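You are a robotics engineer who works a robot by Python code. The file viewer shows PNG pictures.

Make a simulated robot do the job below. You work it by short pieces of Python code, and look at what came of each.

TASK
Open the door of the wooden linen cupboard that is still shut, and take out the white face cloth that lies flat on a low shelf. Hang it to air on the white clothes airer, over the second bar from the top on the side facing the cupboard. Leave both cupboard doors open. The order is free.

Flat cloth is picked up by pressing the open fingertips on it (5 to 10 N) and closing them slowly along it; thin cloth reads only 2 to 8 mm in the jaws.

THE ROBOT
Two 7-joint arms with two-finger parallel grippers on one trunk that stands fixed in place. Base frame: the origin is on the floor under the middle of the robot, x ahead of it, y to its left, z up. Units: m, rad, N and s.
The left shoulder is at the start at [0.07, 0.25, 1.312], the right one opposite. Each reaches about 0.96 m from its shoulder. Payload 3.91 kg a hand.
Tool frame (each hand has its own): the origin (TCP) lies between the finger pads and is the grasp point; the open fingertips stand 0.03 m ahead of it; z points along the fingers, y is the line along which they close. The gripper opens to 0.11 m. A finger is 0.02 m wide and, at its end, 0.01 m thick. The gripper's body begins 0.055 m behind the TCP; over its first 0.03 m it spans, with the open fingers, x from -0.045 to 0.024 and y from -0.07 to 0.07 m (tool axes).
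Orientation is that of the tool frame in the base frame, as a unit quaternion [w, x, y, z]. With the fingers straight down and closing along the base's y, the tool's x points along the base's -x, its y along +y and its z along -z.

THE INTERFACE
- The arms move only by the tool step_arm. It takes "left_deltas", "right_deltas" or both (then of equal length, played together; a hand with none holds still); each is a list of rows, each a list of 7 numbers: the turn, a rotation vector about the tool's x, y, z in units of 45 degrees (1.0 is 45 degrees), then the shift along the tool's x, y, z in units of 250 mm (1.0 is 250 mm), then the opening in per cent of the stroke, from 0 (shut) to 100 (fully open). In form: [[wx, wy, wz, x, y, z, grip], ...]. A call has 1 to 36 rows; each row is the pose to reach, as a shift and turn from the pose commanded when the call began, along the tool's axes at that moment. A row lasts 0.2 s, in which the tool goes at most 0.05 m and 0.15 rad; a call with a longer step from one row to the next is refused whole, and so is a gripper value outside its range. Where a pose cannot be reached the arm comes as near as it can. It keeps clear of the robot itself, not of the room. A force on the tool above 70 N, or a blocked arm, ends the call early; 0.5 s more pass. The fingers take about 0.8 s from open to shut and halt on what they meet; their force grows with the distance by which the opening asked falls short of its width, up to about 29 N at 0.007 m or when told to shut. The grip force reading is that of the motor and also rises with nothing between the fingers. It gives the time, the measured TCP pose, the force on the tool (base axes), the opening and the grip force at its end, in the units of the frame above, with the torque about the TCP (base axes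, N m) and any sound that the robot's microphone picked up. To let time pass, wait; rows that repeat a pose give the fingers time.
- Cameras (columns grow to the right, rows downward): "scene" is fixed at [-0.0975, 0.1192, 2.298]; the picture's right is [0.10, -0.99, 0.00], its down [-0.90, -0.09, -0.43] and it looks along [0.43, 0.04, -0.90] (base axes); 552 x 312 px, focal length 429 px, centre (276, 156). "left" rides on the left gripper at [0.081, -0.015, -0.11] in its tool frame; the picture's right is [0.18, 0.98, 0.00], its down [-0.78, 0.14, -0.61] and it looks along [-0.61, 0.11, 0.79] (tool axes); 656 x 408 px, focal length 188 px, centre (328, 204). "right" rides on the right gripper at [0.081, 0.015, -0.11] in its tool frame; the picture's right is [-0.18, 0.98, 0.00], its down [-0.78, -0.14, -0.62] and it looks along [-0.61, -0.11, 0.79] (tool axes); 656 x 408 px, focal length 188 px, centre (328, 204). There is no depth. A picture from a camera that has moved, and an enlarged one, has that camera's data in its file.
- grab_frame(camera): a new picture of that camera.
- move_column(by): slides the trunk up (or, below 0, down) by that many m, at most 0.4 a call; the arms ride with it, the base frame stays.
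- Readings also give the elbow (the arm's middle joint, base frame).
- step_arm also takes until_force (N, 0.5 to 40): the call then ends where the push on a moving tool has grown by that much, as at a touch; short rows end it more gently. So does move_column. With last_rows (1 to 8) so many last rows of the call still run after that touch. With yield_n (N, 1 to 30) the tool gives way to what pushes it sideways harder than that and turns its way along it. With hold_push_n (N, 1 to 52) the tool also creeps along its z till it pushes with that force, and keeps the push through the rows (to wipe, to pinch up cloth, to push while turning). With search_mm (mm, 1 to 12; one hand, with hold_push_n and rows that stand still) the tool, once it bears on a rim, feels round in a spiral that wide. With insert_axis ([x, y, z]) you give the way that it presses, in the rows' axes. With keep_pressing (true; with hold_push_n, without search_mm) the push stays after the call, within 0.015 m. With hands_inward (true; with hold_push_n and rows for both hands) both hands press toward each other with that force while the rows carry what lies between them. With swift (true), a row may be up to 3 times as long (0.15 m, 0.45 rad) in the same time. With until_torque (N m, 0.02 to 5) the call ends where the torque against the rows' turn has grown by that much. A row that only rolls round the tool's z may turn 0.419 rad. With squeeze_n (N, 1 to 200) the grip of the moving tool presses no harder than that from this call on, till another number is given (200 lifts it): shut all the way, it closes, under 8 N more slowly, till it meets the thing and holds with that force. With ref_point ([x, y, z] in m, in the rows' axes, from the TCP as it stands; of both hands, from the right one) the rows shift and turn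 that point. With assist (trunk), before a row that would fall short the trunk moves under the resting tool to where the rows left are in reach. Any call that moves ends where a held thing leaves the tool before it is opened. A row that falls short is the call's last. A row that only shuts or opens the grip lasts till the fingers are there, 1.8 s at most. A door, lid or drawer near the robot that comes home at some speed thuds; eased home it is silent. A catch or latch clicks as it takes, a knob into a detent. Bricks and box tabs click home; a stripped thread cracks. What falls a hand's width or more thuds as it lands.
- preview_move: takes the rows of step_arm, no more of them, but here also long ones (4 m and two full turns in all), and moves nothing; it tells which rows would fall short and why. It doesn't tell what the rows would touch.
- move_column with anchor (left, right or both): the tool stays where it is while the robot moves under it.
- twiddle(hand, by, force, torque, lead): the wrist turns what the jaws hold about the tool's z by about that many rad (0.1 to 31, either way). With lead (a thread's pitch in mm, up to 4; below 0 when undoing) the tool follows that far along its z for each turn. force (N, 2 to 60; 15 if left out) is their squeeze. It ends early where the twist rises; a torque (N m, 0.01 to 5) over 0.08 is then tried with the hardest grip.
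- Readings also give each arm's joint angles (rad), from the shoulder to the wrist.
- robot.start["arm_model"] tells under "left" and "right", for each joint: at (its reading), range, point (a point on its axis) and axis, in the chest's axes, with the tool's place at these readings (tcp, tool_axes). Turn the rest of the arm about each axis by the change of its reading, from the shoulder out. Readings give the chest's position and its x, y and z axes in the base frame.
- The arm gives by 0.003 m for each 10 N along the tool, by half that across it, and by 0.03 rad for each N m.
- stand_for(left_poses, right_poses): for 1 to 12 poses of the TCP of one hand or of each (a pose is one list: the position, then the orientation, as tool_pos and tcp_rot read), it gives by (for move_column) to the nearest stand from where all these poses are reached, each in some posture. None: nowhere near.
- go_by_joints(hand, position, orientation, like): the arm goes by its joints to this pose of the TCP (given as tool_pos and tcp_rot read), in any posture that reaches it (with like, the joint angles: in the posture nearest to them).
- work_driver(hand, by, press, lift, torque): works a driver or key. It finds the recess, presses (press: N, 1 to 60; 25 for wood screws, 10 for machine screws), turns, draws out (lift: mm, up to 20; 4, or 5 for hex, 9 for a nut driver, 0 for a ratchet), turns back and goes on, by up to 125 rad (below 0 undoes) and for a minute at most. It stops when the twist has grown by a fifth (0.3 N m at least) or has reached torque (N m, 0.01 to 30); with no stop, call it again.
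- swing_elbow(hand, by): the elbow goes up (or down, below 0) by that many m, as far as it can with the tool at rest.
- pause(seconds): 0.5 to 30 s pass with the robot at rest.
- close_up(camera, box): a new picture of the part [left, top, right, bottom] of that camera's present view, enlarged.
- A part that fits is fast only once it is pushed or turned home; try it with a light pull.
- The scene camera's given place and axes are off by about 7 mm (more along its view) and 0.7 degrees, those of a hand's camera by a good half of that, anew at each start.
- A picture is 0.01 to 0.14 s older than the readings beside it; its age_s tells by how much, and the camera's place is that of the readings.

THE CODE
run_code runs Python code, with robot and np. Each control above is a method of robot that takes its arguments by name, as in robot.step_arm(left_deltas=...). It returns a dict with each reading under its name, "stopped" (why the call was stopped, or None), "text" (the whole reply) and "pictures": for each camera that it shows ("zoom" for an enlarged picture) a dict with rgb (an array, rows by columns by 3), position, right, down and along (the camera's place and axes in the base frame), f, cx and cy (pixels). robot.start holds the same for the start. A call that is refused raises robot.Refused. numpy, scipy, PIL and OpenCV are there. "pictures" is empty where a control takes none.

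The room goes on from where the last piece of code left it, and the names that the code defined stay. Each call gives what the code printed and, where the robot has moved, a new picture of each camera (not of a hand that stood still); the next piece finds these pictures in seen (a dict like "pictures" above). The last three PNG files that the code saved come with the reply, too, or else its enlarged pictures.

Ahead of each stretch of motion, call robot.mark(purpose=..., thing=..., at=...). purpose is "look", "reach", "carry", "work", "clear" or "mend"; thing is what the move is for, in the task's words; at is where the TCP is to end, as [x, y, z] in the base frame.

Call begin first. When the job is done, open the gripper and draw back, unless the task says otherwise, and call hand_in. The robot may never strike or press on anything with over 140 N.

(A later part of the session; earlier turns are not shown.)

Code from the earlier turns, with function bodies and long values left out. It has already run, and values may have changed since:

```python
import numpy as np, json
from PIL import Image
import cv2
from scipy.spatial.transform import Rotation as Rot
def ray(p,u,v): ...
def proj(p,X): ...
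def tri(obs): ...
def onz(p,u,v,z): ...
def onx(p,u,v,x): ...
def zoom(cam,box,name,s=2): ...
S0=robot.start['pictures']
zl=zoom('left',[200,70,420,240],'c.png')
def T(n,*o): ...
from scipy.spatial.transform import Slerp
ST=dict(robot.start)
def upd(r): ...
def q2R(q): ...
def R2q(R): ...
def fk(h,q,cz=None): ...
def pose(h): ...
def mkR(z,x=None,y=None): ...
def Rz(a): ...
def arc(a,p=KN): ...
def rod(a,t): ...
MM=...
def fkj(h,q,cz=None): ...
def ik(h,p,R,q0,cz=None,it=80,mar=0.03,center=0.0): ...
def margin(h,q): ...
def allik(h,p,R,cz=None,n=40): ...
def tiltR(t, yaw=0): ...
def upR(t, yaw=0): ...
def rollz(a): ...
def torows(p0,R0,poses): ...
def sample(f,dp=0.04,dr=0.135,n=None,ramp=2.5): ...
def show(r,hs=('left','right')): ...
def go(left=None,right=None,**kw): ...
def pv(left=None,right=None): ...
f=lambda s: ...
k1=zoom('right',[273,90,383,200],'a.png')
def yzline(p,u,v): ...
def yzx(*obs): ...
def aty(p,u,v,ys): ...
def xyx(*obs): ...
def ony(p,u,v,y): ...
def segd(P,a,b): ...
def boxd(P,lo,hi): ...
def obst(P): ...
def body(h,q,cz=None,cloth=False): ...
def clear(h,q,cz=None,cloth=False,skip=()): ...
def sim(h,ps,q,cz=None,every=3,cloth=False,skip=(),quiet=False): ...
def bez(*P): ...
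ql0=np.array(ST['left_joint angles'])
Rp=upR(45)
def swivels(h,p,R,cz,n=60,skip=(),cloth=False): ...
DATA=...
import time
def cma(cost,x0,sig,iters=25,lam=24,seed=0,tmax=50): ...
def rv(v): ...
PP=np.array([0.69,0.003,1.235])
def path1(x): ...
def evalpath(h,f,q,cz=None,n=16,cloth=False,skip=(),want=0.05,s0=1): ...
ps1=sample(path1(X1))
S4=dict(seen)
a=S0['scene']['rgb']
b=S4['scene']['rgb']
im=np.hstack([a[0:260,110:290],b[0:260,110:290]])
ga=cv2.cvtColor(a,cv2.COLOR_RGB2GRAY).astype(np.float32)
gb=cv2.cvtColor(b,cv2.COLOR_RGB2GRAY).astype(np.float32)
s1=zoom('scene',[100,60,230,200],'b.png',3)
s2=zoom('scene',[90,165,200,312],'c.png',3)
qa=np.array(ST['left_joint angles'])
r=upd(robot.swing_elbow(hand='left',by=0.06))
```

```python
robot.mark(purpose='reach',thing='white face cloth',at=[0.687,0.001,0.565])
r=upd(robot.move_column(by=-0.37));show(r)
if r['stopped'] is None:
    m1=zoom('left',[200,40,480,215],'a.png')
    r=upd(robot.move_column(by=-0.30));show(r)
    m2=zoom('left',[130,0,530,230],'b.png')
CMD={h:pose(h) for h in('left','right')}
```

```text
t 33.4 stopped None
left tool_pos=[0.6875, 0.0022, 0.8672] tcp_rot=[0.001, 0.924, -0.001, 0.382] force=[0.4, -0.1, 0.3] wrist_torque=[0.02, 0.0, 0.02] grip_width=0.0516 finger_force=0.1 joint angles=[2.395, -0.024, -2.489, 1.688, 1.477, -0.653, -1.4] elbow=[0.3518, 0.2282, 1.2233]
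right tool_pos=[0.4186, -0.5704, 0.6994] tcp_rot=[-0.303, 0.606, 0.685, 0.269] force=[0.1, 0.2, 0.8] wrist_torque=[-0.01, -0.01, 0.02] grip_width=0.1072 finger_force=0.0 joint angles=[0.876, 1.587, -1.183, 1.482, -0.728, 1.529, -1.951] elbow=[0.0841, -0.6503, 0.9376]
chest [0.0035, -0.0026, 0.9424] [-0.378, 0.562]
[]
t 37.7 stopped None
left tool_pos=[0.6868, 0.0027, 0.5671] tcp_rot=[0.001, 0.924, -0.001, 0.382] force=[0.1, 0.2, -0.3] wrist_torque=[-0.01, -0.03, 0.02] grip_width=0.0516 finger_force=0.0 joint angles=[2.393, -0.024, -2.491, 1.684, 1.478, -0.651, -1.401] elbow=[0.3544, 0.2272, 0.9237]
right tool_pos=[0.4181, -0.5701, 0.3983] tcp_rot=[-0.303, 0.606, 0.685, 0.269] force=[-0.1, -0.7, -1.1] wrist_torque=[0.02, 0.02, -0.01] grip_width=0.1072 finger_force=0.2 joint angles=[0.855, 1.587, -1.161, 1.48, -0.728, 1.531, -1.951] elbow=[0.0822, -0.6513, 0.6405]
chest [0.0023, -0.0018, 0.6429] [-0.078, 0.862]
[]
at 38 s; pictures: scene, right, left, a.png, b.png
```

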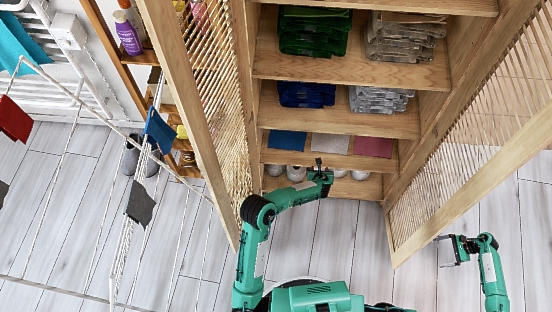

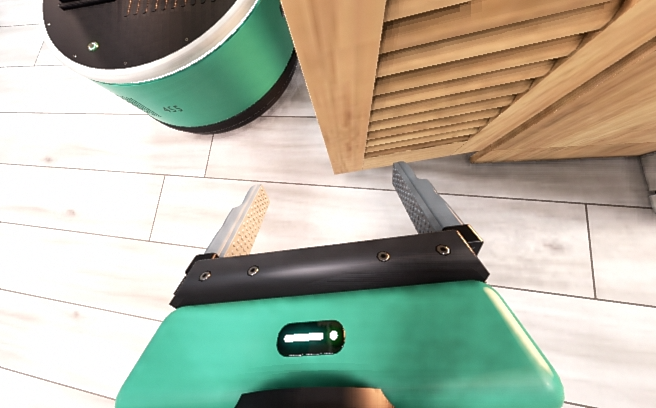

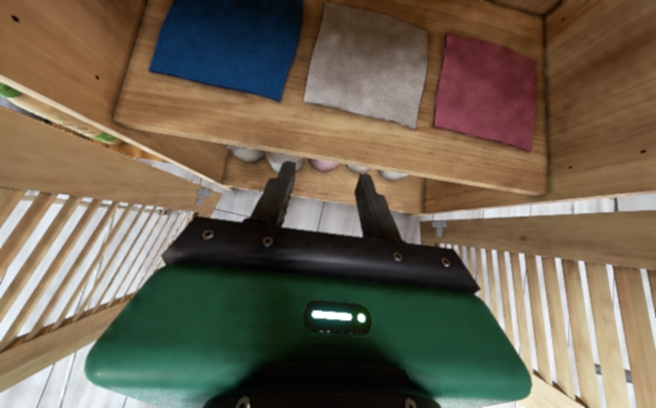

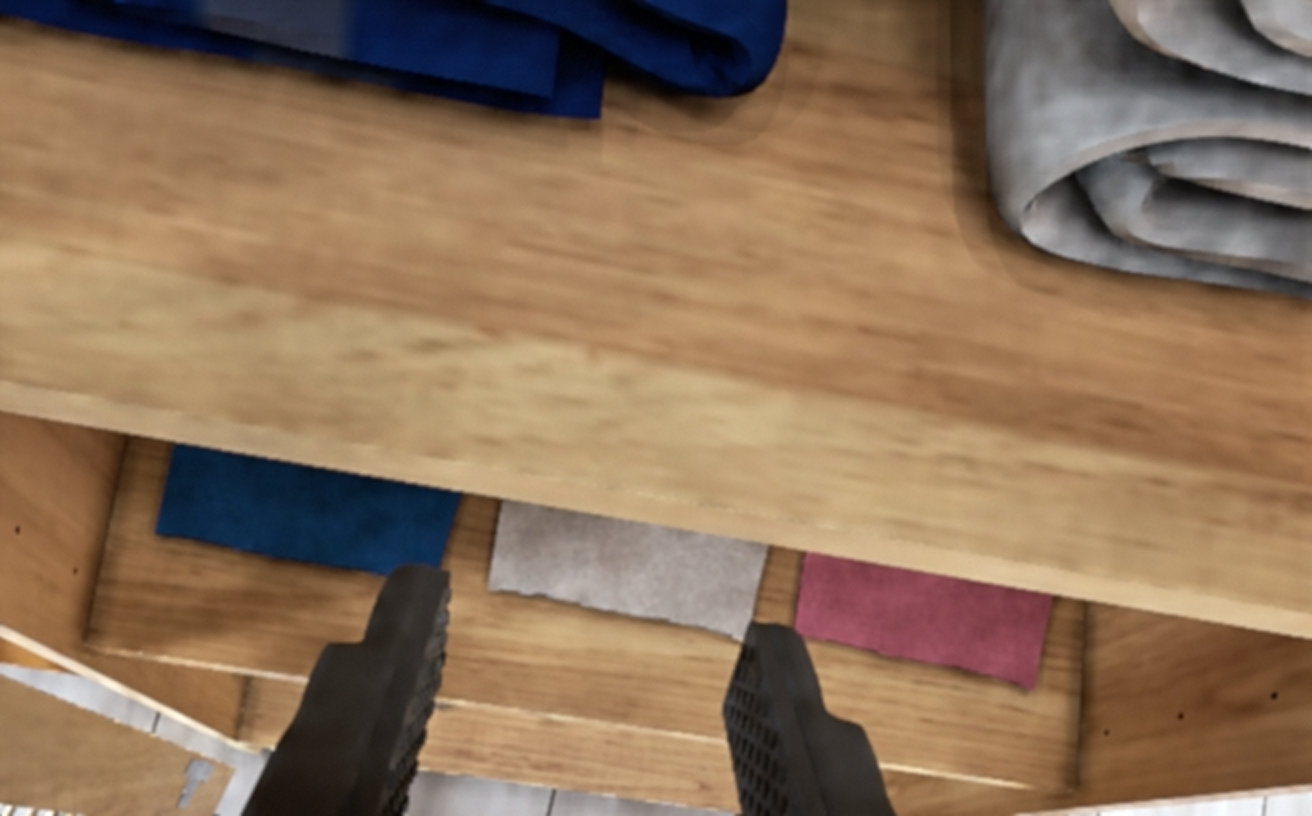

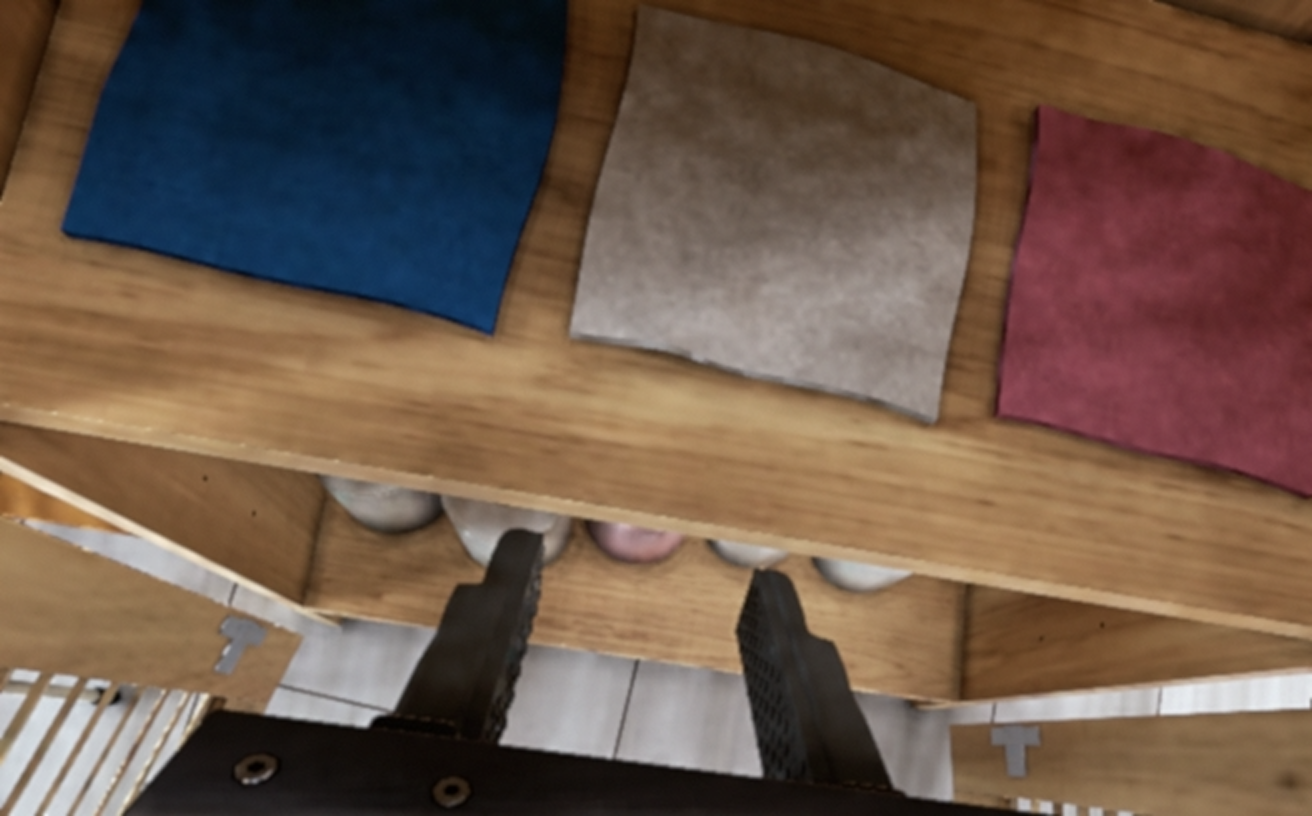

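```python
np.set_printoptions(precision=4,suppress=True,linewidth=190)
S5=dict(seen)
T('white fl',(m1,489,589),(m2,571,336));T('white fl3',(m1,489,589),(m2,571,336),(zl,598,449),(k1,536,711))
T('white fr',(m1,742,640),(m2,936,422));T('blue fl',(m1,156,533),(m2,63,232));T('pink fl',(m1,795,635),(m2,997,415))
for z in(0.452,0.46):
    print(z,[onz(m2,u,v,z) for u,v in[(571,336),(936,422),(975,103),(638,6),(590,215),(612,130),(492,335),(545,170),(700,527)]])
def ikn(h,p,R,q,cz,k,rest):
    t,Rt,pts,J=fkj(h,q,cz);n=np.linalg.svd(J)[2][-1]
    q=q+n*(n@rest(h,q))*k
    return ik(h,p,R,q,cz,mar=0.01)
def simn(h,ps,q,cz,k,rest):
    q=np.array(q,float)
    for p,R,g in ps:q,e,pts=ikn(h,np.array(p),R,q,cz,k,rest)
    return q
def mid(h):return (MM[h]['lo']+MM[h]['hi'])/2
def rg(h):return (MM[h]['hi']-MM[h]['lo'])/2
H_=dict(mid=lambda h,q:mid(h)-q,zero=lambda h,q:-q,cub=lambda h,q:((mid(h)-q)/rg(h))**3,p7=lambda h,q:((mid(h)-q)/rg(h))**7,down=lambda h,q:np.array([0,0,-np.sin(q[2]),0,0,0,0]))
for nm,rest in H_.items():
    for k in(0.005,0.01,0.02,0.04):
        out=[]
        for h,q,ps,qe,cz in DATA:
            qq=simn(h,ps,q,cz,k,rest);out.append(qq[2]-qe[2])
        print(nm,k,np.array(out))
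```

```text
white fl [0.8467 0.0415 0.4382] [0.0003 0.0003]
white fl3 [0.8422 0.0416 0.4485] [0.0016 0.0022 0.0041 0.0033]
white fr [ 0.8368 -0.132   0.4448] [0.0017 0.0017]
blue fl [0.8467 0.2524 0.4406] [0.0007 0.0007]
pink fl [ 0.8497 -0.1689  0.4383] [0.0004 0.0004]
0.452 [array([0.8373, 0.0405, 0.452 ]), array([ 0.8309, -0.1291,  0.452 ]), array([ 1.0031, -0.1376,  0.452 ]), array([1.008 , 0.0333, 0.452 ]), array([0.8961, 0.0404, 0.452 ]), array([0.9405, 0.0365, 0.452 ]), array([0.8306, 0.0732, 0.452 ]), array([0.913 , 0.0628, 0.452 ]), array([ 0.7622, -0.0256,  0.452 ])]
0.46 [array([0.8318, 0.0397, 0.46  ]), array([ 0.8257, -0.1245,  0.46  ]), array([ 0.9923, -0.1327,  0.46  ]), array([0.9971, 0.0328, 0.46  ]), array([0.8887, 0.0396, 0.46  ]), array([0.9317, 0.0359, 0.46  ]), array([0.8254, 0.0713, 0.46  ]), array([0.9051, 0.0613, 0.46  ]), array([ 0.7592, -0.0243,  0.46  ])]
mid 0.005 [ 0.001  -0.006  -0.0065 -0.1537]
mid 0.01 [-0.0004  0.0373  0.0519 -0.0576]
mid 0.02 [-0.0004  0.1151  0.154   0.1157]
mid 0.04 [-0.0004  0.2401  0.3103  0.3822]
zero 0.005 [-0.0004  0.0342  0.0347 -0.1418]
zero 0.01 [-0.0004  0.115   0.1313 -0.0299]
zero 0.02 [-0.0004  0.2597  0.3018  0.1825]
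zero 0.04 [-0.0004  0.4865  0.5683  0.5248]
cub 0.005 [-0.0004 -0.0548 -0.0629 -0.2274]
cub 0.01 [-0.0004 -0.0568 -0.0555 -0.2009]
cub 0.02 [ 0.0007 -0.0603 -0.0412 -0.1517]
cub 0.04 [-0.0126 -0.0656 -0.0136 -0.0667]
p7 0.005 [-0.0004 -0.0583 -0.0695 -0.2418]
p7 0.01 [-0.0004 -0.0638 -0.0686 -0.2288]
p7 0.02 [ 0.0007 -0.0746 -0.0669 -0.2043]
p7 0.04 [ 0.0005 -0.0951 -0.0634 -0.1601]
down 0.005 [-0.0004 -0.0123 -0.0238 -0.2281]
down 0.01 [-0.0004  0.0276  0.0222 -0.1999]
down 0.02 [-0.0004  0.1055  0.1123 -0.1403]
down 0.04 [-0.0004  0.2528  0.2836 -0.0079]
at 38 s; pictures: none, as the robot has not moved
```

```python
REST=H_['mid']
def sim2(h,ps,q,cz=None,k=0.012,every=3,cloth=False,skip=(),quiet=False):
    worst=(9,);me=0;q=np.array(q,float)
    for i,(p,R,g) in enumerate(ps):
        q,e,pts=ikn(h,np.array(p),R,q,cz,k,REST);c=clear(h,q,cz,cloth,skip);worst=min(worst,c);me=max(me,e)
        if not quiet and(i%every==0 or i==len(ps)-1):print(i,np.round(p,3),np.round(q,2),'el',np.round(pts[3],3),round(e,4),c)
    return q,worst,me
p0,R0=CMD['left'];PA=np.array([0.911,-0.001,0.495])
B=bez(p0,[0.77,-0.012,0.525],[0.88,-0.003,0.52],PA)
sl=Slerp([0,1],Rot.from_matrix([R0,Rp]))
ps=sample(lambda s:(B(s),sl(s).as_matrix(),46),dp=0.035,ramp=2)
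q,w,e=sim2('left',ps,ST['left_joint angles'],every=1,skip=[('finger','shelf')])
t=pv(left=ps+[(PA-[0,0,0.03],Rp,46)])
if 'short' not in t and w[0]>0.03:
    robot.mark(purpose='reach',thing='white face cloth',at=[0.911,-0.001,0.474])
    r=go(left=ps)
    m3=zoom('left',[180,40,500,240],'a.png')
```

```text
0 [0.694 0.001 0.563] [ 2.35 -0.02 -2.48  1.65  1.47 -0.66 -1.43] el [0.362 0.228 0.914] 0.0 (0.064, 'elbow', 'ldoor')
1 [ 0.717 -0.002  0.554] [ 2.29 -0.02 -2.48  1.56  1.48 -0.66 -1.48] el [0.378 0.227 0.896] 0.0 (0.061, 'elbow', 'ldoor')
2 [ 0.749 -0.004  0.543] [ 2.21 -0.03 -2.47  1.45  1.5  -0.67 -1.56] el [0.397 0.225 0.87 ] 0.0 (0.053, 'cam', 'shelf')
3 [ 0.782 -0.005  0.533] [ 2.13 -0.03 -2.45  1.32  1.53 -0.68 -1.67] el [0.414 0.223 0.843] 0.0 (0.055, 'cam', 'shelf')
4 [ 0.815 -0.005  0.525] [ 2.04 -0.04 -2.42  1.17  1.56 -0.69 -1.79] el [0.429 0.22  0.813] 0.0 (0.056, 'elbow', 'ldoor')
5 [ 0.848 -0.005  0.518] [ 1.95 -0.05 -2.38  1.01  1.6  -0.71 -1.92] el [0.443 0.215 0.779] 0.0 (0.058, 'elbow', 'ldoor')
6 [ 0.88  -0.003  0.509] [ 1.85 -0.08 -2.32  0.81  1.64 -0.73 -2.08] el [0.453 0.203 0.74 ] 0.0001 (0.063, 'wrist', 'shelf')
7 [ 0.904 -0.001  0.5  ] [ 1.76 -0.12 -2.27  0.62  1.67 -0.75 -2.22] el [0.458 0.187 0.705] 0.0001 (0.062, 'body', 'shelf')
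8 [ 0.911 -0.001  0.495] [ 1.72 -0.13 -2.23  0.55  1.66 -0.76 -2.28] el [0.459 0.18  0.691] 0.0 (0.057, 'body', 'shelf')
every row is in reach
t 40.4 stopped None
left tool_pos=[0.914, -0.0001, 0.4944] tcp_rot=[0.0, 0.924, -0.001, 0.382] force=[-0.2, 0.2, 0.5] wrist_torque=[0.01, -0.03, 0.0] grip_width=0.0516 finger_force=0.1 joint angles=[1.691, -0.094, -2.054, 0.572, 1.475, -0.812, -2.267] elbow=[0.4673, 0.1948, 0.6813]
chest [0.0027, -0.0019, 0.6432] [-0.078, 0.862]
["left joints allow a turn about the tool's z of: [0.698, -5.236]"]
at 40 s; pictures: scene, left, a.png
```

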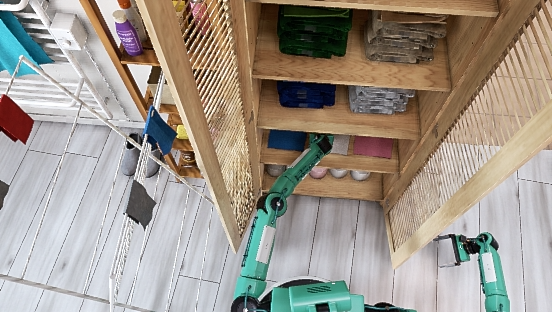

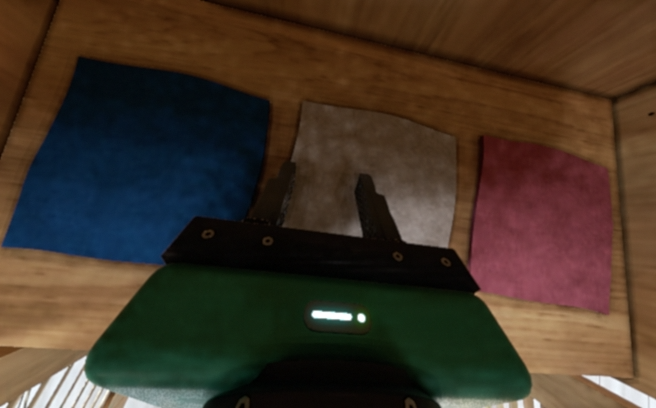

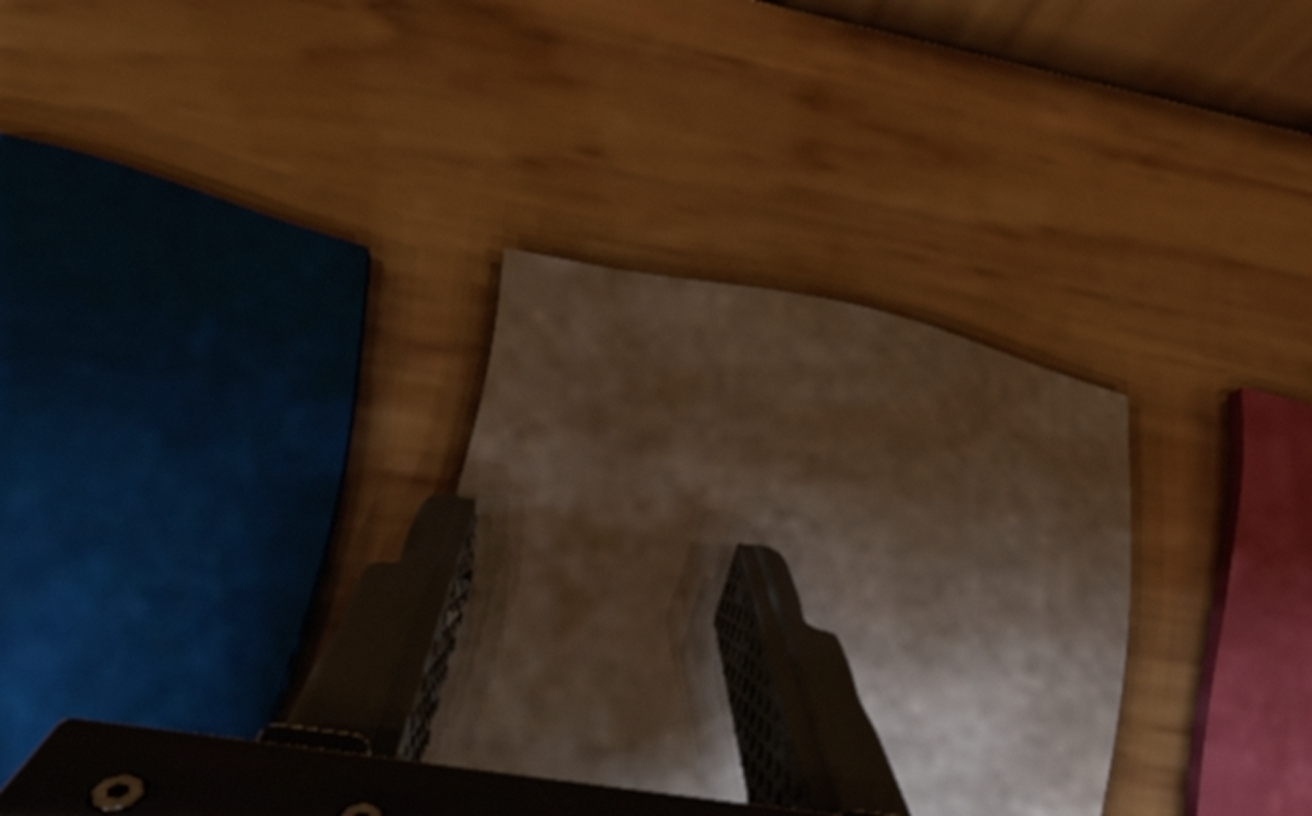

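```python
T('bl',(m2,638,6),(m3,503,249));T('br',(m2,975,103),(m3,1128,397))
for z in(0.445,0.45):print(z,[onz(m3,u,v,z) for u,v in[(503,249),(1128,397),(457,492),(478,400),(325,570)]])
p,R=pose('left')
for y in(-0.0258,0.0258):
    for x in (0.01,-0.01): print(x,y,p+R@[x,y,0.03],proj(m3,p+R@[x,y,0.03]))
```

```text
bl [1.0283 0.0348 0.4372] [0.0004 0.0004]
br [ 1.0169 -0.1445  0.4426] [0.001 0.001]
0.445 [array([1.023 , 0.0343, 0.445 ]), array([ 1.0161, -0.1438,  0.445 ]), array([0.9567, 0.0362, 0.445 ]), array([0.9813, 0.0346, 0.445 ]), array([0.9324, 0.064 , 0.445 ])]
0.45 [array([1.0195, 0.0338, 0.45  ]), array([ 1.0128, -0.1396,  0.45  ]), array([0.9551, 0.0356, 0.45  ]), array([0.979 , 0.0341, 0.45  ]), array([0.9313, 0.0627, 0.45  ])]
0.01 -0.0258 [0.9423 0.0257 0.4802] [487.2773 509.4753]
-0.01 -0.0258 [0.9282 0.0257 0.4661] [479.4833 592.6455]
0.01 0.0258 [ 0.9422 -0.0259  0.4802] [734.9652 550.1982]
-0.01 0.0258 [ 0.9281 -0.0259  0.4661] [709.9647 627.7461]
at 40 s; pictures: none, as the robot has not moved
```

```python
p0,R0=CMD['left']
ps=[(np.array([0.913,-0.006,0.486]),Rp,46)]+[(np.array([0.913,-0.006,z]),Rp,46) for z in np.arange(0.482,0.4599,-0.002)]
robot.mark(purpose='reach',thing='white face cloth',at=[0.913,-0.006,0.472])
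r=go(left=ps,until_force=4)
```

```text
t 43.3 stopped stopped in row 11 (left hand): the force on the tool changed by as much as was asked; the commanded pose now lies on the row's line, as far along as the tool got
left tool_pos=[0.9131, -0.0077, 0.4716] tcp_rot=[-0.002, 0.924, -0.001, 0.383] force=[0.2, 0.4, 1.7] wrist_torque=[-0.02, 0.01, -0.01] grip_width=0.0507 finger_force=0.1 joint angles=[1.649, -0.119, -2.054, 0.543, 1.442, -0.792, -2.248] elbow=[0.464, 0.1866, 0.6635]
chest [0.0025, -0.0018, 0.6431] [-0.078, 0.862]
["left joints allow a turn about the tool's z of: [0.698, -5.236]", "stopped in row 11 (left hand): the force on the tool changed by as much as was asked; the commanded pose now lies on the row's line, as far along as the tool got"]
at 43 s; pictures: scene, left
```

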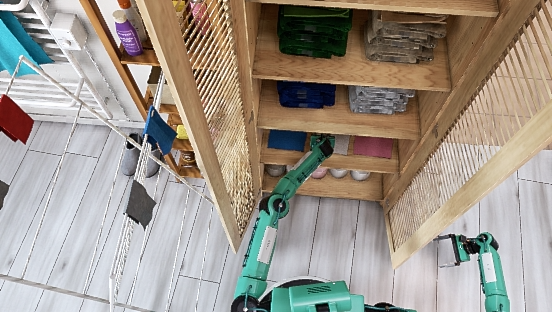

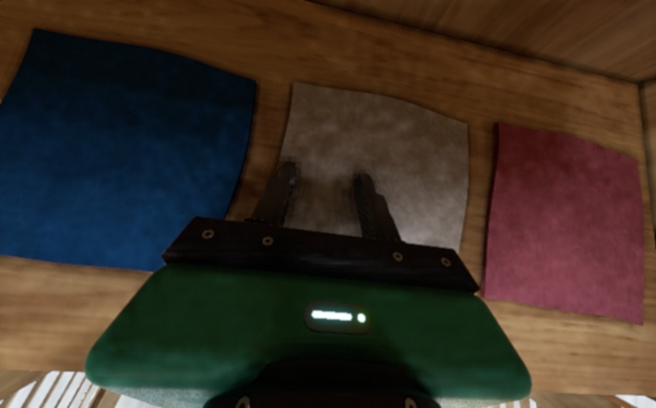

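```python
p0,R0=CMD['left']
ps=[(p0,R0,46)]*5+[(p0,R0,float(g)) for g in np.linspace(42,0,12)]+[(p0,R0,0)]
robot.mark(purpose='work',thing='white face cloth',at=[float(v) for v in p0])
try:
    r=go(left=ps,hold_push_n=7.5,insert_axis=[float(v) for v in R0.T@np.array([0,0,-1.])])
    m4=zoom('left',[200,50,500,250],'a.png')
    im=np.clip(m4['rgb'].astype(float)*2.0,0,255).astype(np.uint8);Image.fromarray(im).save('a.png')
except robot.Refused as e: print('refused',e)
```

```text
t 47.9 stopped None
left tool_pos=[0.9127, -0.0072, 0.4708] tcp_rot=[-0.003, 0.922, 0.0, 0.386] force=[0.3, 0.6, 8.5] wrist_torque=[0.03, -0.05, 0.04] grip_width=0.0047 finger_force=17.6 joint angles=[1.648, -0.117, -2.054, 0.548, 1.424, -0.791, -2.232] elbow=[0.4678, 0.1866, 0.6641]
chest [0.0021, -0.0018, 0.6432] [-0.078, 0.862]
["left joints allow a turn about the tool's z of: [0.698, -5.236]"]
at 48 s; pictures: scene, left, a.png
```

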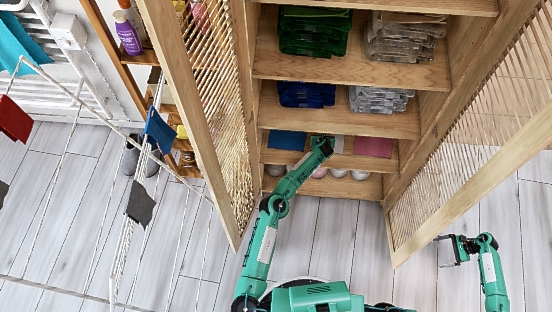

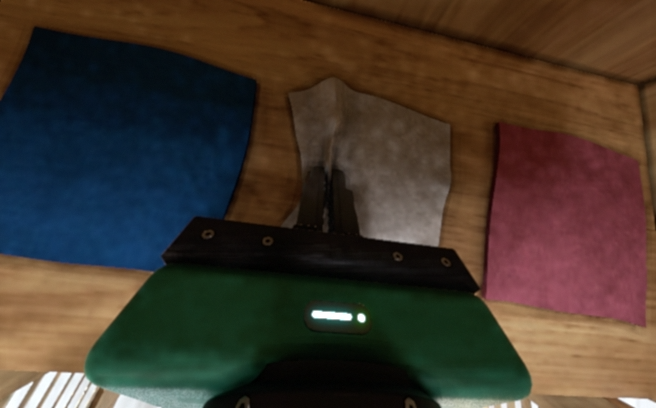

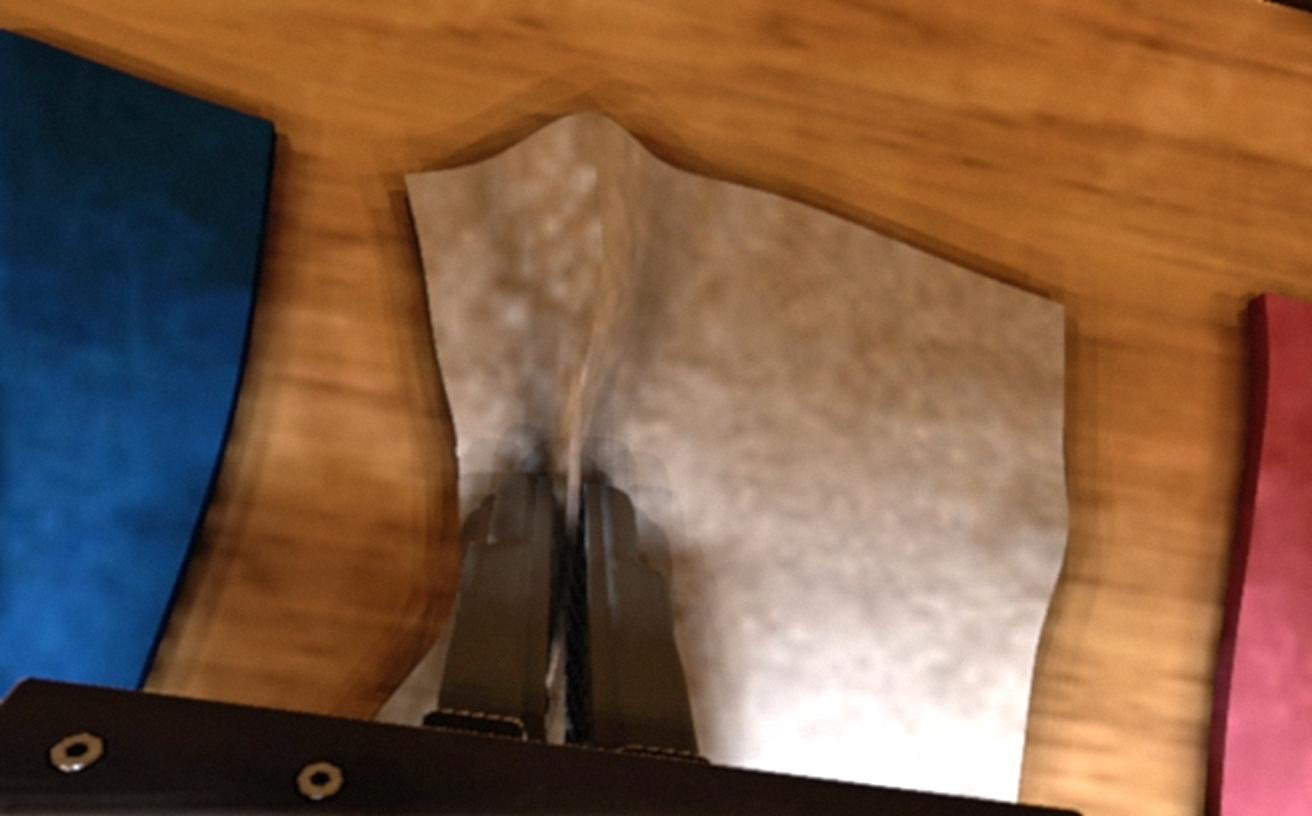

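```python
p0,R0=pose('left');CMD['left']=(p0,R0)
PR=np.array([0.625,-0.15,0.60])
B=bez(p0,[0.91,-0.02,0.59],[0.86,-0.05,0.55],[0.72,-0.08,0.53],[0.66,-0.13,0.55],PR)
sl=Slerp([0,1],Rot.from_matrix([R0,Rp]))
ps=sample(lambda s:(B(s),sl(s).as_matrix(),0),dp=0.026,ramp=3);print(len(ps))
W=[]
for k in(0,0.02,0.06):
    q,w,e=sim2('left',ps,ST['left_joint angles'],k=k,every=2,skip=[('finger','shelf')],quiet=k!=0.02);print(k,q,w,e);W.append(w[0])
t=pv(left=ps)
psr=ps
```

```text
18
0 [ 2.1427 -0.099  -1.9761  1.5101  1.367  -1.1814 -1.4474] (0.029, 'wrist', 'shelf') 0.00019700530417256129
0 [ 0.913 -0.008  0.475] [ 1.63 -0.13 -2.01  0.5   1.41 -0.8  -2.28] el [0.461 0.179 0.658] 0.0 (0.037, 'body', 'shelf')
2 [ 0.909 -0.013  0.509] [ 1.66 -0.12 -1.93  0.53  1.36 -0.86 -2.28] el [0.461 0.183 0.674] 0.0 (0.063, 'wrist', 'shelf')
4 [ 0.879 -0.031  0.544] [ 1.74 -0.06 -1.89  0.73  1.29 -0.95 -2.16] el [0.461 0.206 0.704] 0.0 (0.029, 'wrist', 'shelf')
6 [ 0.833 -0.051  0.55 ] [ 1.78  0.   -1.86  0.97  1.19 -1.04 -1.98] el [0.46  0.231 0.721] 0.0 (0.038, 'elbow', 'ldoor')
8 [ 0.785 -0.07   0.549] [ 1.79  0.04 -1.83  1.16  1.11 -1.13 -1.83] el [0.459 0.244 0.728] 0.0 (0.026, 'elbow', 'ldoor')
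10 [ 0.738 -0.09   0.55 ] [ 1.8   0.05 -1.8   1.31  1.07 -1.22 -1.72] el [0.458 0.248 0.732] 0.0 (0.022, 'elbow', 'ldoor')
12 [ 0.691 -0.112  0.556] [ 1.81  0.03 -1.76  1.42  1.04 -1.32 -1.63] el [0.457 0.242 0.737] 0.0 (0.028, 'elbow', 'ldoor')
14 [ 0.65  -0.135  0.575] [ 1.83 -0.   -1.71  1.49  1.05 -1.41 -1.57] el [0.454 0.229 0.745] 0.0 (0.041, 'elbow', 'ldoor')
16 [ 0.627 -0.149  0.597] [ 1.85 -0.02 -1.66  1.51  1.07 -1.48 -1.56] el [0.452 0.219 0.753] 0.0002 (0.052, 'elbow', 'ldoor')
17 [ 0.625 -0.15   0.6  ] [ 1.85 -0.03 -1.64  1.51  1.07 -1.49 -1.56] el [0.452 0.218 0.752] 0.0 (0.052, 'elbow', 'ldoor')
0.02 [ 1.8468 -0.0265 -1.6437  1.51    1.0655 -1.4891 -1.564 ] (0.022, 'elbow', 'ldoor') 0.0001862925979032223
0.06 [ 1.5843 -0.0459 -1.3504  1.51    0.7764 -1.7154 -1.7354] (0.015, 'elbow', 'ldoor') 0.00017538644826284747
every row is in reach
at 48 s; pictures: scene
```

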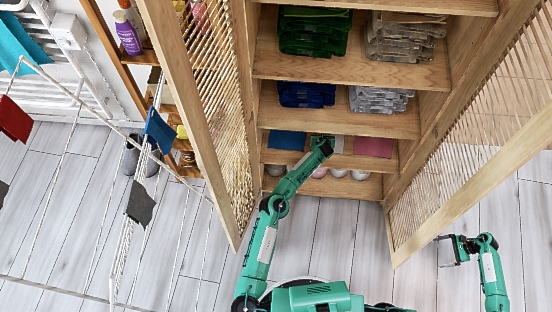

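```python
PR=np.array([0.62,-0.13,0.60])
B=bez(p0,[0.905,-0.025,0.575],[0.855,-0.06,0.545],[0.72,-0.09,0.53],[0.66,-0.125,0.55],PR)
def yw(s):
    u=min(1,s/0.6);return 22*(3*u*u-2*u**3)
ps=sample(lambda s:(B(s),Rz(yw(s))@sl(s).as_matrix(),0),dp=0.026,ramp=3);print(len(ps))
W=[]
for k in(0,0.02,0.06):
    q,w,e=sim2('left',ps,ST['left_joint angles'],k=k,every=2,skip=[('finger','shelf')],quiet=k!=0.06);print(k,q,w,e);W.append(w[0])
t=pv(left=ps)
if 'short' not in t and min(W)>0.033:
    robot.mark(purpose='carry',thing='white face cloth',at=[float(v) for v in PR])
    r=go(left=ps)
    n1=zoom('scene',[260,120,400,230],'a.png')
    n2=zoom('left',[180,60,500,260],'b.png')
```

```text
18
0 [ 2.1416 -0.1794 -1.9889  1.4094  1.4722 -1.4316 -1.2176] (0.036, 'wrist', 'shelf') 0.00015930944131261257
0.02 [ 1.8398 -0.1045 -1.6401  1.4094  1.0985 -1.7504 -1.3108] (0.036, 'wrist', 'shelf') 0.00016084326374492583
0 [ 0.912 -0.008  0.475] [ 1.61 -0.12 -1.95  0.5   1.35 -0.82 -2.28] el [0.462 0.181 0.654] 0.0 (0.037, 'body', 'shelf')
2 [ 0.906 -0.016  0.506] [ 1.62 -0.11 -1.77  0.54  1.19 -0.92 -2.26] el [0.462 0.185 0.659] 0.0 (0.065, 'wrist', 'shelf')
4 [ 0.875 -0.036  0.538] [ 1.64 -0.1  -1.65  0.67  1.01 -1.12 -2.07] el [0.462 0.188 0.67 ] 0.0 (0.036, 'wrist', 'shelf')
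6 [ 0.83  -0.057  0.544] [ 1.62 -0.1  -1.57  0.83  0.87 -1.34 -1.86] el [0.463 0.191 0.666] 0.0 (0.044, 'cam', 'shelf')
8 [ 0.784 -0.075  0.545] [ 1.59 -0.09 -1.5   0.98  0.78 -1.52 -1.72] el [0.464 0.192 0.655] 0.0 (0.044, 'cam', 'shelf')
10 [ 0.737 -0.092  0.548] [ 1.56 -0.09 -1.45  1.13  0.72 -1.67 -1.63] el [0.464 0.195 0.644] 0.0 (0.057, 'cam', 'shelf')
12 [ 0.69  -0.109  0.556] [ 1.54 -0.09 -1.41  1.26  0.7  -1.79 -1.57] el [0.464 0.193 0.637] 0.0 (0.074, 'elbow', 'ldoor')
14 [ 0.647 -0.123  0.575] [ 1.54 -0.11 -1.36  1.36  0.7  -1.9  -1.52] el [0.463 0.185 0.638] 0.0 (0.082, 'elbow', 'ldoor')
16 [ 0.623 -0.13   0.597] [ 1.56 -0.13 -1.33  1.4   0.71 -1.98 -1.5 ] el [0.462 0.179 0.645] 0.0002 (0.088, 'elbow', 'ldoor')
17 [ 0.62 -0.13  0.6 ] [ 1.56 -0.13 -1.32  1.41  0.71 -1.99 -1.5 ] el [0.462 0.178 0.646] 0.0 (0.089, 'elbow', 'ldoor')
0.06 [ 1.5629 -0.1294 -1.3221  1.4093  0.7094 -1.9851 -1.5031] (0.036, 'wrist', 'shelf') 0.0001598828537711655
every row is in reach
t 52.7 stopped None
left tool_pos=[0.6228, -0.127, 0.599] tcp_rot=[-0.071, 0.908, 0.176, 0.373] force=[0.2, -0.2, -0.2] wrist_torque=[-0.02, 0.02, -0.1] grip_width=0.0041 finger_force=29.2 joint angles=[2.143, -0.168, -1.983, 1.426, 1.468, -1.433, -1.211] elbow=[0.4046, 0.1639, 0.8483]
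chest [0.002, -0.002, 0.6432] [-0.078, 0.862]
["left joints allow a turn about the tool's z of: [1.745, -4.538]"]
at 53 s; pictures: scene, left, a.png, b.png
```

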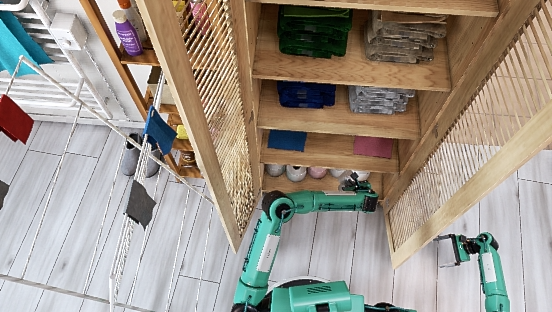

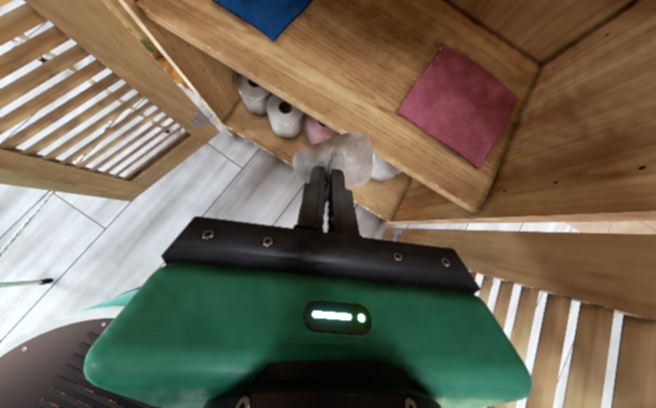

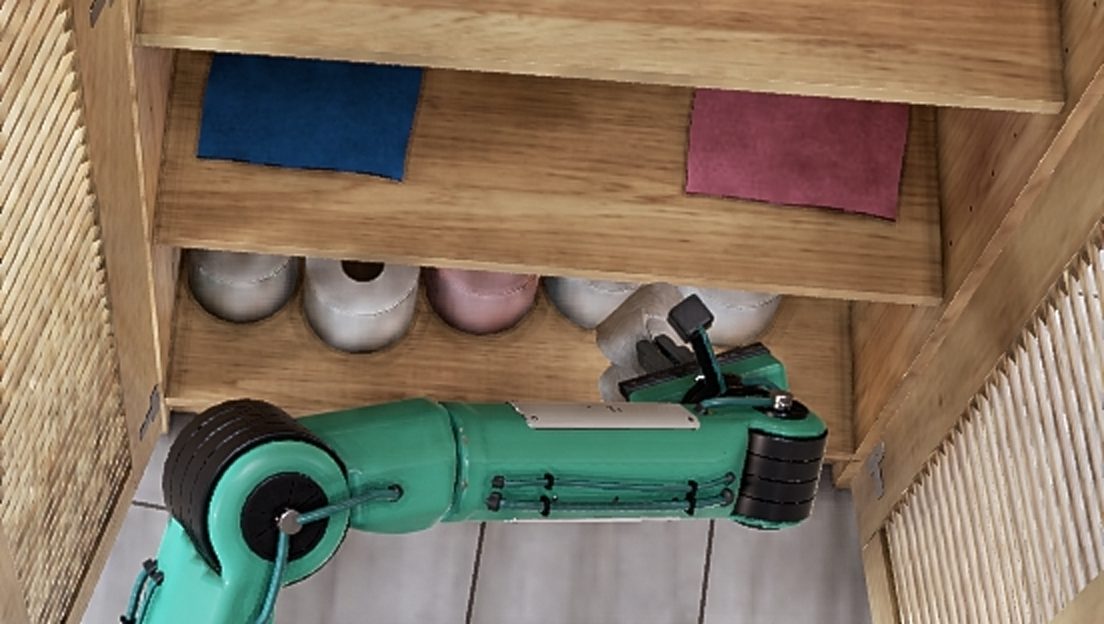

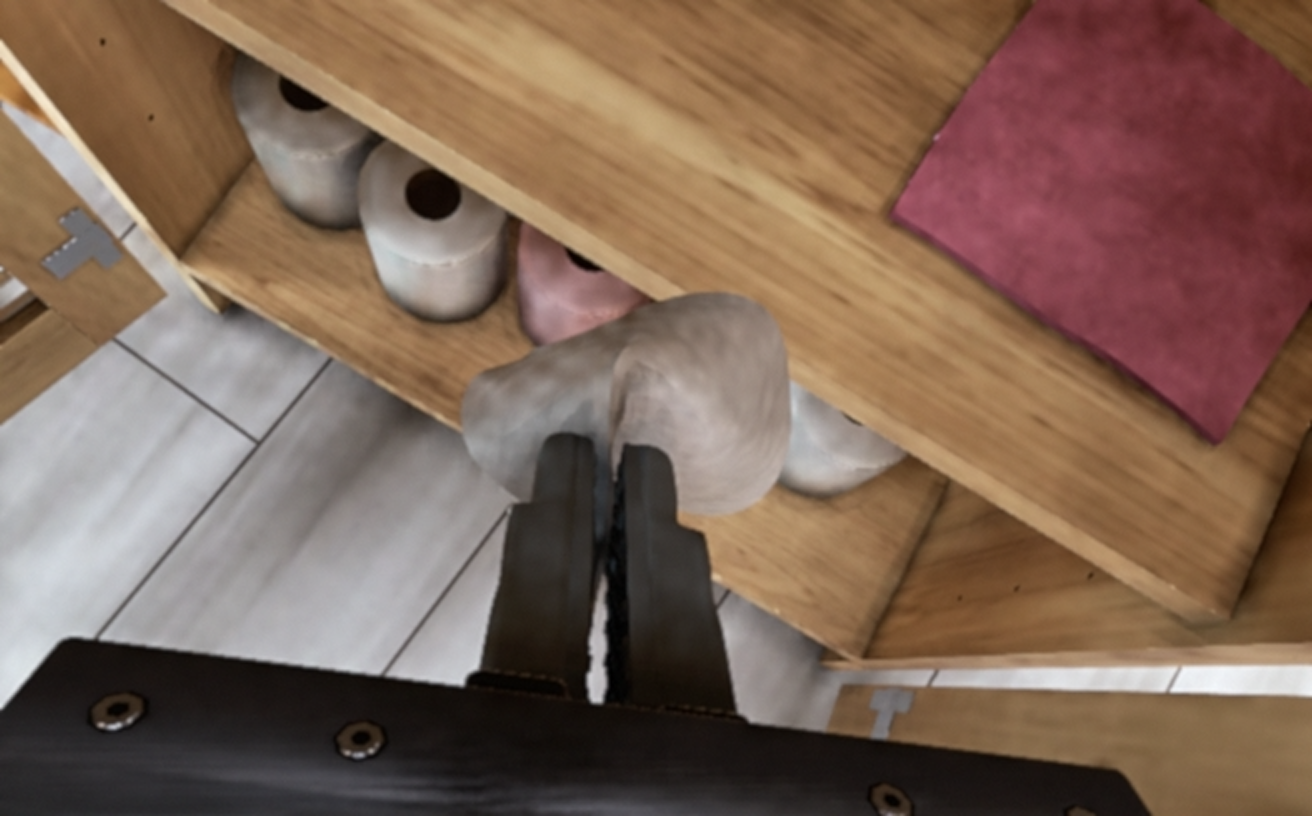

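```python
_ob=obst
def obst(P):
    D=_ob(P);D['ldoor']=segd(P[:,:2],[0.405,0.376],[0.74,0.286])-0.012
    D['lknob']=np.linalg.norm(P-[0.44,0.406,1.02],axis=1)-0.022
    return D
_body=body
def body(h,q,cz=None,cloth=False):
    P,r,nm=_body(h,q,cz,False)
    if cloth:
        t,R,pts,J=fkj(h,q,cz);tip=t+0.025*R[:,2]
        P=np.vstack([P,tip-[0,0,0.04],tip-[0,0,0.08],tip-[0,0,0.125]]);r=np.r_[r,0.04,0.055,0.05];nm=nm+['cloth']*3
    return P,r,nm
def selfclear(h,q,cz,cloth=True):
    P,r,nm=body(h,q,cz,cloth);m=np.array([n not in('upper',) for n in nm]);P=P[m];r=r[m]
    d=np.minimum(boxd(P,[-0.15,-0.17,cz-0.4],[0.125,0.17,cz+0.1]),boxd(P,[-0.1,-0.12,cz],[0.14,0.12,cz+0.36]))-r
    t,R,pts,J=fkj(h,q,cz);m2=np.array([n in('cloth','finger','body','cam') for n in np.array(nm)[m]])
    d2=(segd(P[m2],pts[1],pts[3])-0.06-r[m2])
    return min(d.min(),d2.min())
qA=np.array(ST['left_joint angles']);print(selfclear('left',qA,0.643),selfclear('left',ql0,1.311))
for zc in(1.35,1.48):
    print(zc);swivels('left',[0.40,0.72,1.45],Rp,zc,n=40,cloth=True)
```

```text
0.19403188352762318 0.1372973926874405
1.35
   [ 1.56  1.83 -0.93  1.61  1.76 -1.43  2.97] el [-0.0215  0.6389  1.3645] (-0.012, 'upper', 'tubes')
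   [ 0.45  2.42 -0.77  1.61  2.83 -0.79  2.38] el [-0.0464  0.5232  1.6195] (0.133, 'upper', 'tubes')
   [ 1.06  2.   -0.7   1.61  2.   -1.19  2.89] el [-0.0603  0.6175  1.4408] (0.042, 'upper', 'tubes')
   [ 0.8   2.15 -0.68  1.61  2.24 -1.01  2.77] el [-0.0727  0.5893  1.5082] (0.079, 'upper', 'tubes')
   [ 0.33  1.27  0.83  1.61  1.3  -1.93  2.95] el [0.1138 0.6352 1.257 ] (-0.04, 'upper', 'bars')
   [ 2.04  0.29  1.27  1.61 -1.27 -1.96  1.35] el [0.4011 0.3795 1.5293] (-0.077, 'elbow', 'ldoor')
   [ 2.59  0.24  1.7   1.61 -1.8  -1.39  1.33] el [0.2691 0.3614 1.678 ] (0.055, 'elbow', 'ldoor')
   [ 2.9   0.31  1.93  1.61 -2.14 -1.08  1.46] el [0.1634 0.3881 1.7139] (0.135, 'cloth', 'cloths')
   [ 2.89  1.78 -1.92  1.61 -1.67  1.75 -0.16] el [0.0576 0.6439 1.2873] (-0.054, 'upper', 'tubes')
   [ 1.88  1.79 -1.14  1.61 -1.47  1.53 -0.16] el [-0.0009  0.6431  1.3388] (-0.032, 'upper', 'tubes')
   [ 0.29  2.54 -0.85  1.61  0.04  0.77 -1.02] el [-0.0127  0.4881  1.6619] (0.135, 'cloth', 'cloths')
   [ 1.22  1.93 -0.75  1.61 -1.24  1.29 -0.21] el [-0.0476  0.6278  1.4093] (0.021, 'upper', 'tubes')
   [ 0.93  2.07 -0.67  1.61 -1.03  1.1  -0.3 ] el [-0.0685  0.6052  1.4726] (0.061, 'upper', 'tubes')
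   [ 2.03  0.29  1.26  1.61  1.89  1.98 -1.79] el [0.4033 0.3814 1.5237] (-0.076, 'elbow', 'ldoor')
   [-0.51  1.37  1.42  1.61 -1.62  1.69 -0.15] el [0.0412 0.6449 1.2993] (-0.063, 'upper', 'tubes')
   [ 2.27  0.24  1.44  1.61  1.65  1.72 -1.84] el [0.3587 0.3618 1.6012] (-0.034, 'elbow', 'ldoor')
   [-1.12  1.36  1.89  1.61 -1.5   1.56 -0.15] el [0.0072 0.644  1.3299] (-0.04, 'upper', 'tubes')
1.48
   [ 1.12  2.07 -1.09  1.76  2.03 -0.85  2.8 ] el [-0.0872  0.6082  1.5658] (0.135, 'cloth', 'cloths')
   [ 0.78  2.18 -0.99  1.76  2.34 -0.67  2.61] el [-0.0752  0.5865  1.642 ] (0.135, 'cloth', 'cloths')
   [ 0.28  0.92  0.97  1.76  1.05 -1.98  2.77] el [0.1406 0.5782 1.2656] (-0.037, 'upper', 'bars')
   [-0.12  1.06  1.07  1.76  1.29 -1.73  2.88] el [0.0556 0.6062 1.301 ] (-0.035, 'upper', 'tubes')
   [-0.55  1.14  1.26  1.76  1.46 -1.51  2.92] el [-0.0048  0.6206  1.3512] (0.012, 'upper', 'tubes')
   [ 1.79  0.31  1.42  1.76 -1.06 -1.96  1.22] el [0.4326 0.3898 1.5643] (-0.062, 'elbow', 'ldoor')
   [-1.12  1.18  1.59  1.76  1.65 -1.26  2.93] el [-0.0546  0.6258  1.4233] (0.072, 'upper', 'tubes')
   [ 2.62  0.38  1.89  1.76 -1.75 -1.13  1.08] el [0.2554 0.4142 1.7934] (0.072, 'elbow', 'ldoor')
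   [ 2.9   0.48  2.02  1.76 -2.04 -0.85  1.19] el [0.1589 0.4501 1.8148] (0.135, 'cloth', 'cloths')
   [ 1.75  1.97 -1.4   1.76 -1.4   1.14 -0.23] el [-0.0703  0.6242  1.4608] (0.097, 'upper', 'tubes')
   [ 1.22  2.05 -1.13  1.76 -1.17  0.9  -0.31] el [-0.087   0.6121  1.5479] (0.135, 'cloth', 'cloths')
   [ 0.96  2.11 -1.04  1.76 -0.99  0.77 -0.41] el [-0.0845  0.5998  1.5994] (0.135, 'cloth', 'cloths')
   [ 0.03  2.53 -1.02  1.76  0.69  0.63 -1.69] el [0.0693 0.4911 1.7997] (0.135, 'cloth', 'cloths')
   [ 0.44  2.32 -0.96  1.76 -0.23  0.53 -0.96] el [-0.0331  0.5509  1.7237] (0.135, 'cloth', 'cloths')
   [ 0.25  0.94  0.97  1.76 -2.07  1.96 -0.36] el [0.1337 0.5808 1.2674] (-0.035, 'upper', 'bars')
   [-0.82  1.17  1.42  1.76 -1.59  1.38 -0.21] el [-0.0321  0.6247  1.3855] (0.043, 'upper', 'tubes')
   [ 1.78  0.31  1.42  1.76  2.09  1.97 -1.92] el [0.4331 0.3903 1.5612] (-0.061, 'elbow', 'ldoor')
   [-1.12  1.18  1.59  1.76 -1.5   1.26 -0.21] el [-0.0545  0.6258  1.4234] (0.072, 'upper', 'tubes')
at 53 s; pictures: none, as the robot has not moved
```

```python
def Rx(a): return Rot.from_euler('x',a,degrees=True).as_matrix()
def hangR(t,phi): return Rx(phi)@upR(t)     # phi<0: fingers lean toward -y
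print(hangR(40,-45)[:,2],'grey',onz(s2,700,310,1.3),onz(s2,755,93,1.3),'blue',onz(s1,690,497,1.3),onz(s1,740,303,1.3))
PB=np.array([0.37,0.70,1.36]);RB=hangR(35,-20)
def seg1cost(qM,zc,n=10):
    pen=0;pa=fkj('left',qA,zc)[0];pb=fkj('left',qM,zc)[0]
    for s in np.linspace(0,1,n+1)[1:]:
        q=qA+(qM-qA)*s;t,R,pts,J=fkj('left',q,zc)
        pen+=40*max(0,0.065-clear('left',q,zc,True)[0])+40*max(0,0.07-selfclear('left',q,zc))
        pen+=20*max(0,segd(t[None],pa,pb)[0]-0.12)+20*max(0,min(pa[2],pb[2])-0.02-t[2])+5*max(0,0.45+R[2,2])
    return pen+0.3*np.linalg.norm(qM-qA)+20*np.maximum(0,0.12-margin('left',qM)).sum()
def path2(x,zc):
    pM,RM,_,_=fkj('left',x[:7],zc)
    B=bez(pM,x[7:10],x[10:13],PB);sl=Slerp([0,1],Rot.from_matrix([RM,RB]));W=bez([0,0,0],x[13:16],x[16:19],[0,0,0])
    return lambda s:(B(s),rv(W(s))@sl(s).as_matrix(),0)
def seg2cost(x,zc,n=12):
    f=path2(x,zc);q=x[:7];pen=0;pp,Rq,_=f(0)
    for s in np.linspace(0,1,n+1)[1:]:
        p,R,g=f(s);qn,e,pts=ik('left',p,R,q,zc,it=6,mar=0.02)
        pen+=np.linalg.norm(qn-q)*0.3+np.linalg.norm(p-pp)*1.5+Rot.from_matrix(R@Rq.T).magnitude()*0.3;q=qn;pp,Rq=p,R
        pen+=e*50+40*max(0,0.05-clear('left',q,zc,True)[0])+40*max(0,0.04-selfclear('left',q,zc))+3*np.maximum(0,0.15-margin('left',q)).sum()+3*max(0,0.45+R[2,2])+2*max(0,-2.05-q[2])
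    return pen
def tot(x): return seg1cost(x[:7],x[19])+seg2cost(x,x[19])+50*max(0,x[19]-1.49)
x0=np.r_[2.6,0.6,-1.8,2.15,2.0,-1.4,-1.0, 0.25,0.3,1.6, 0.25,0.7,1.62, np.zeros(6),1.42]
t0=time.time();print(tot(x0),time.time()-t0)
b=cma(tot,x0,[.15,.2,.2,.1,.3,.2,.3]+[.04]*6+[.25]*6+[.04],iters=200,lam=30,tmax=150);print(b);X2=b[1]
```

```text
[ 0.6428 -0.5417 -0.5417] grey [0.1844 0.5158 1.3   ] [0.2739 0.5166 1.3   ] blue [0.4033 0.5195 1.3   ] [0.4937 0.5201 1.3   ]
35.97146157159568 0.14521074295043945
(np.float64(9.833621749389414), array([ 2.6042,  0.0582, -1.9194,  2.1414,  2.0559, -1.2   , -0.3779,  0.1046,  0.1479,  1.8062,  0.3942,  0.766 ,  1.5335, -1.3544,  0.6102,  0.0628, -0.0384,  0.2942,  0.8996,  1.4897]))
at 53 s; pictures: none, as the robot has not moved
```

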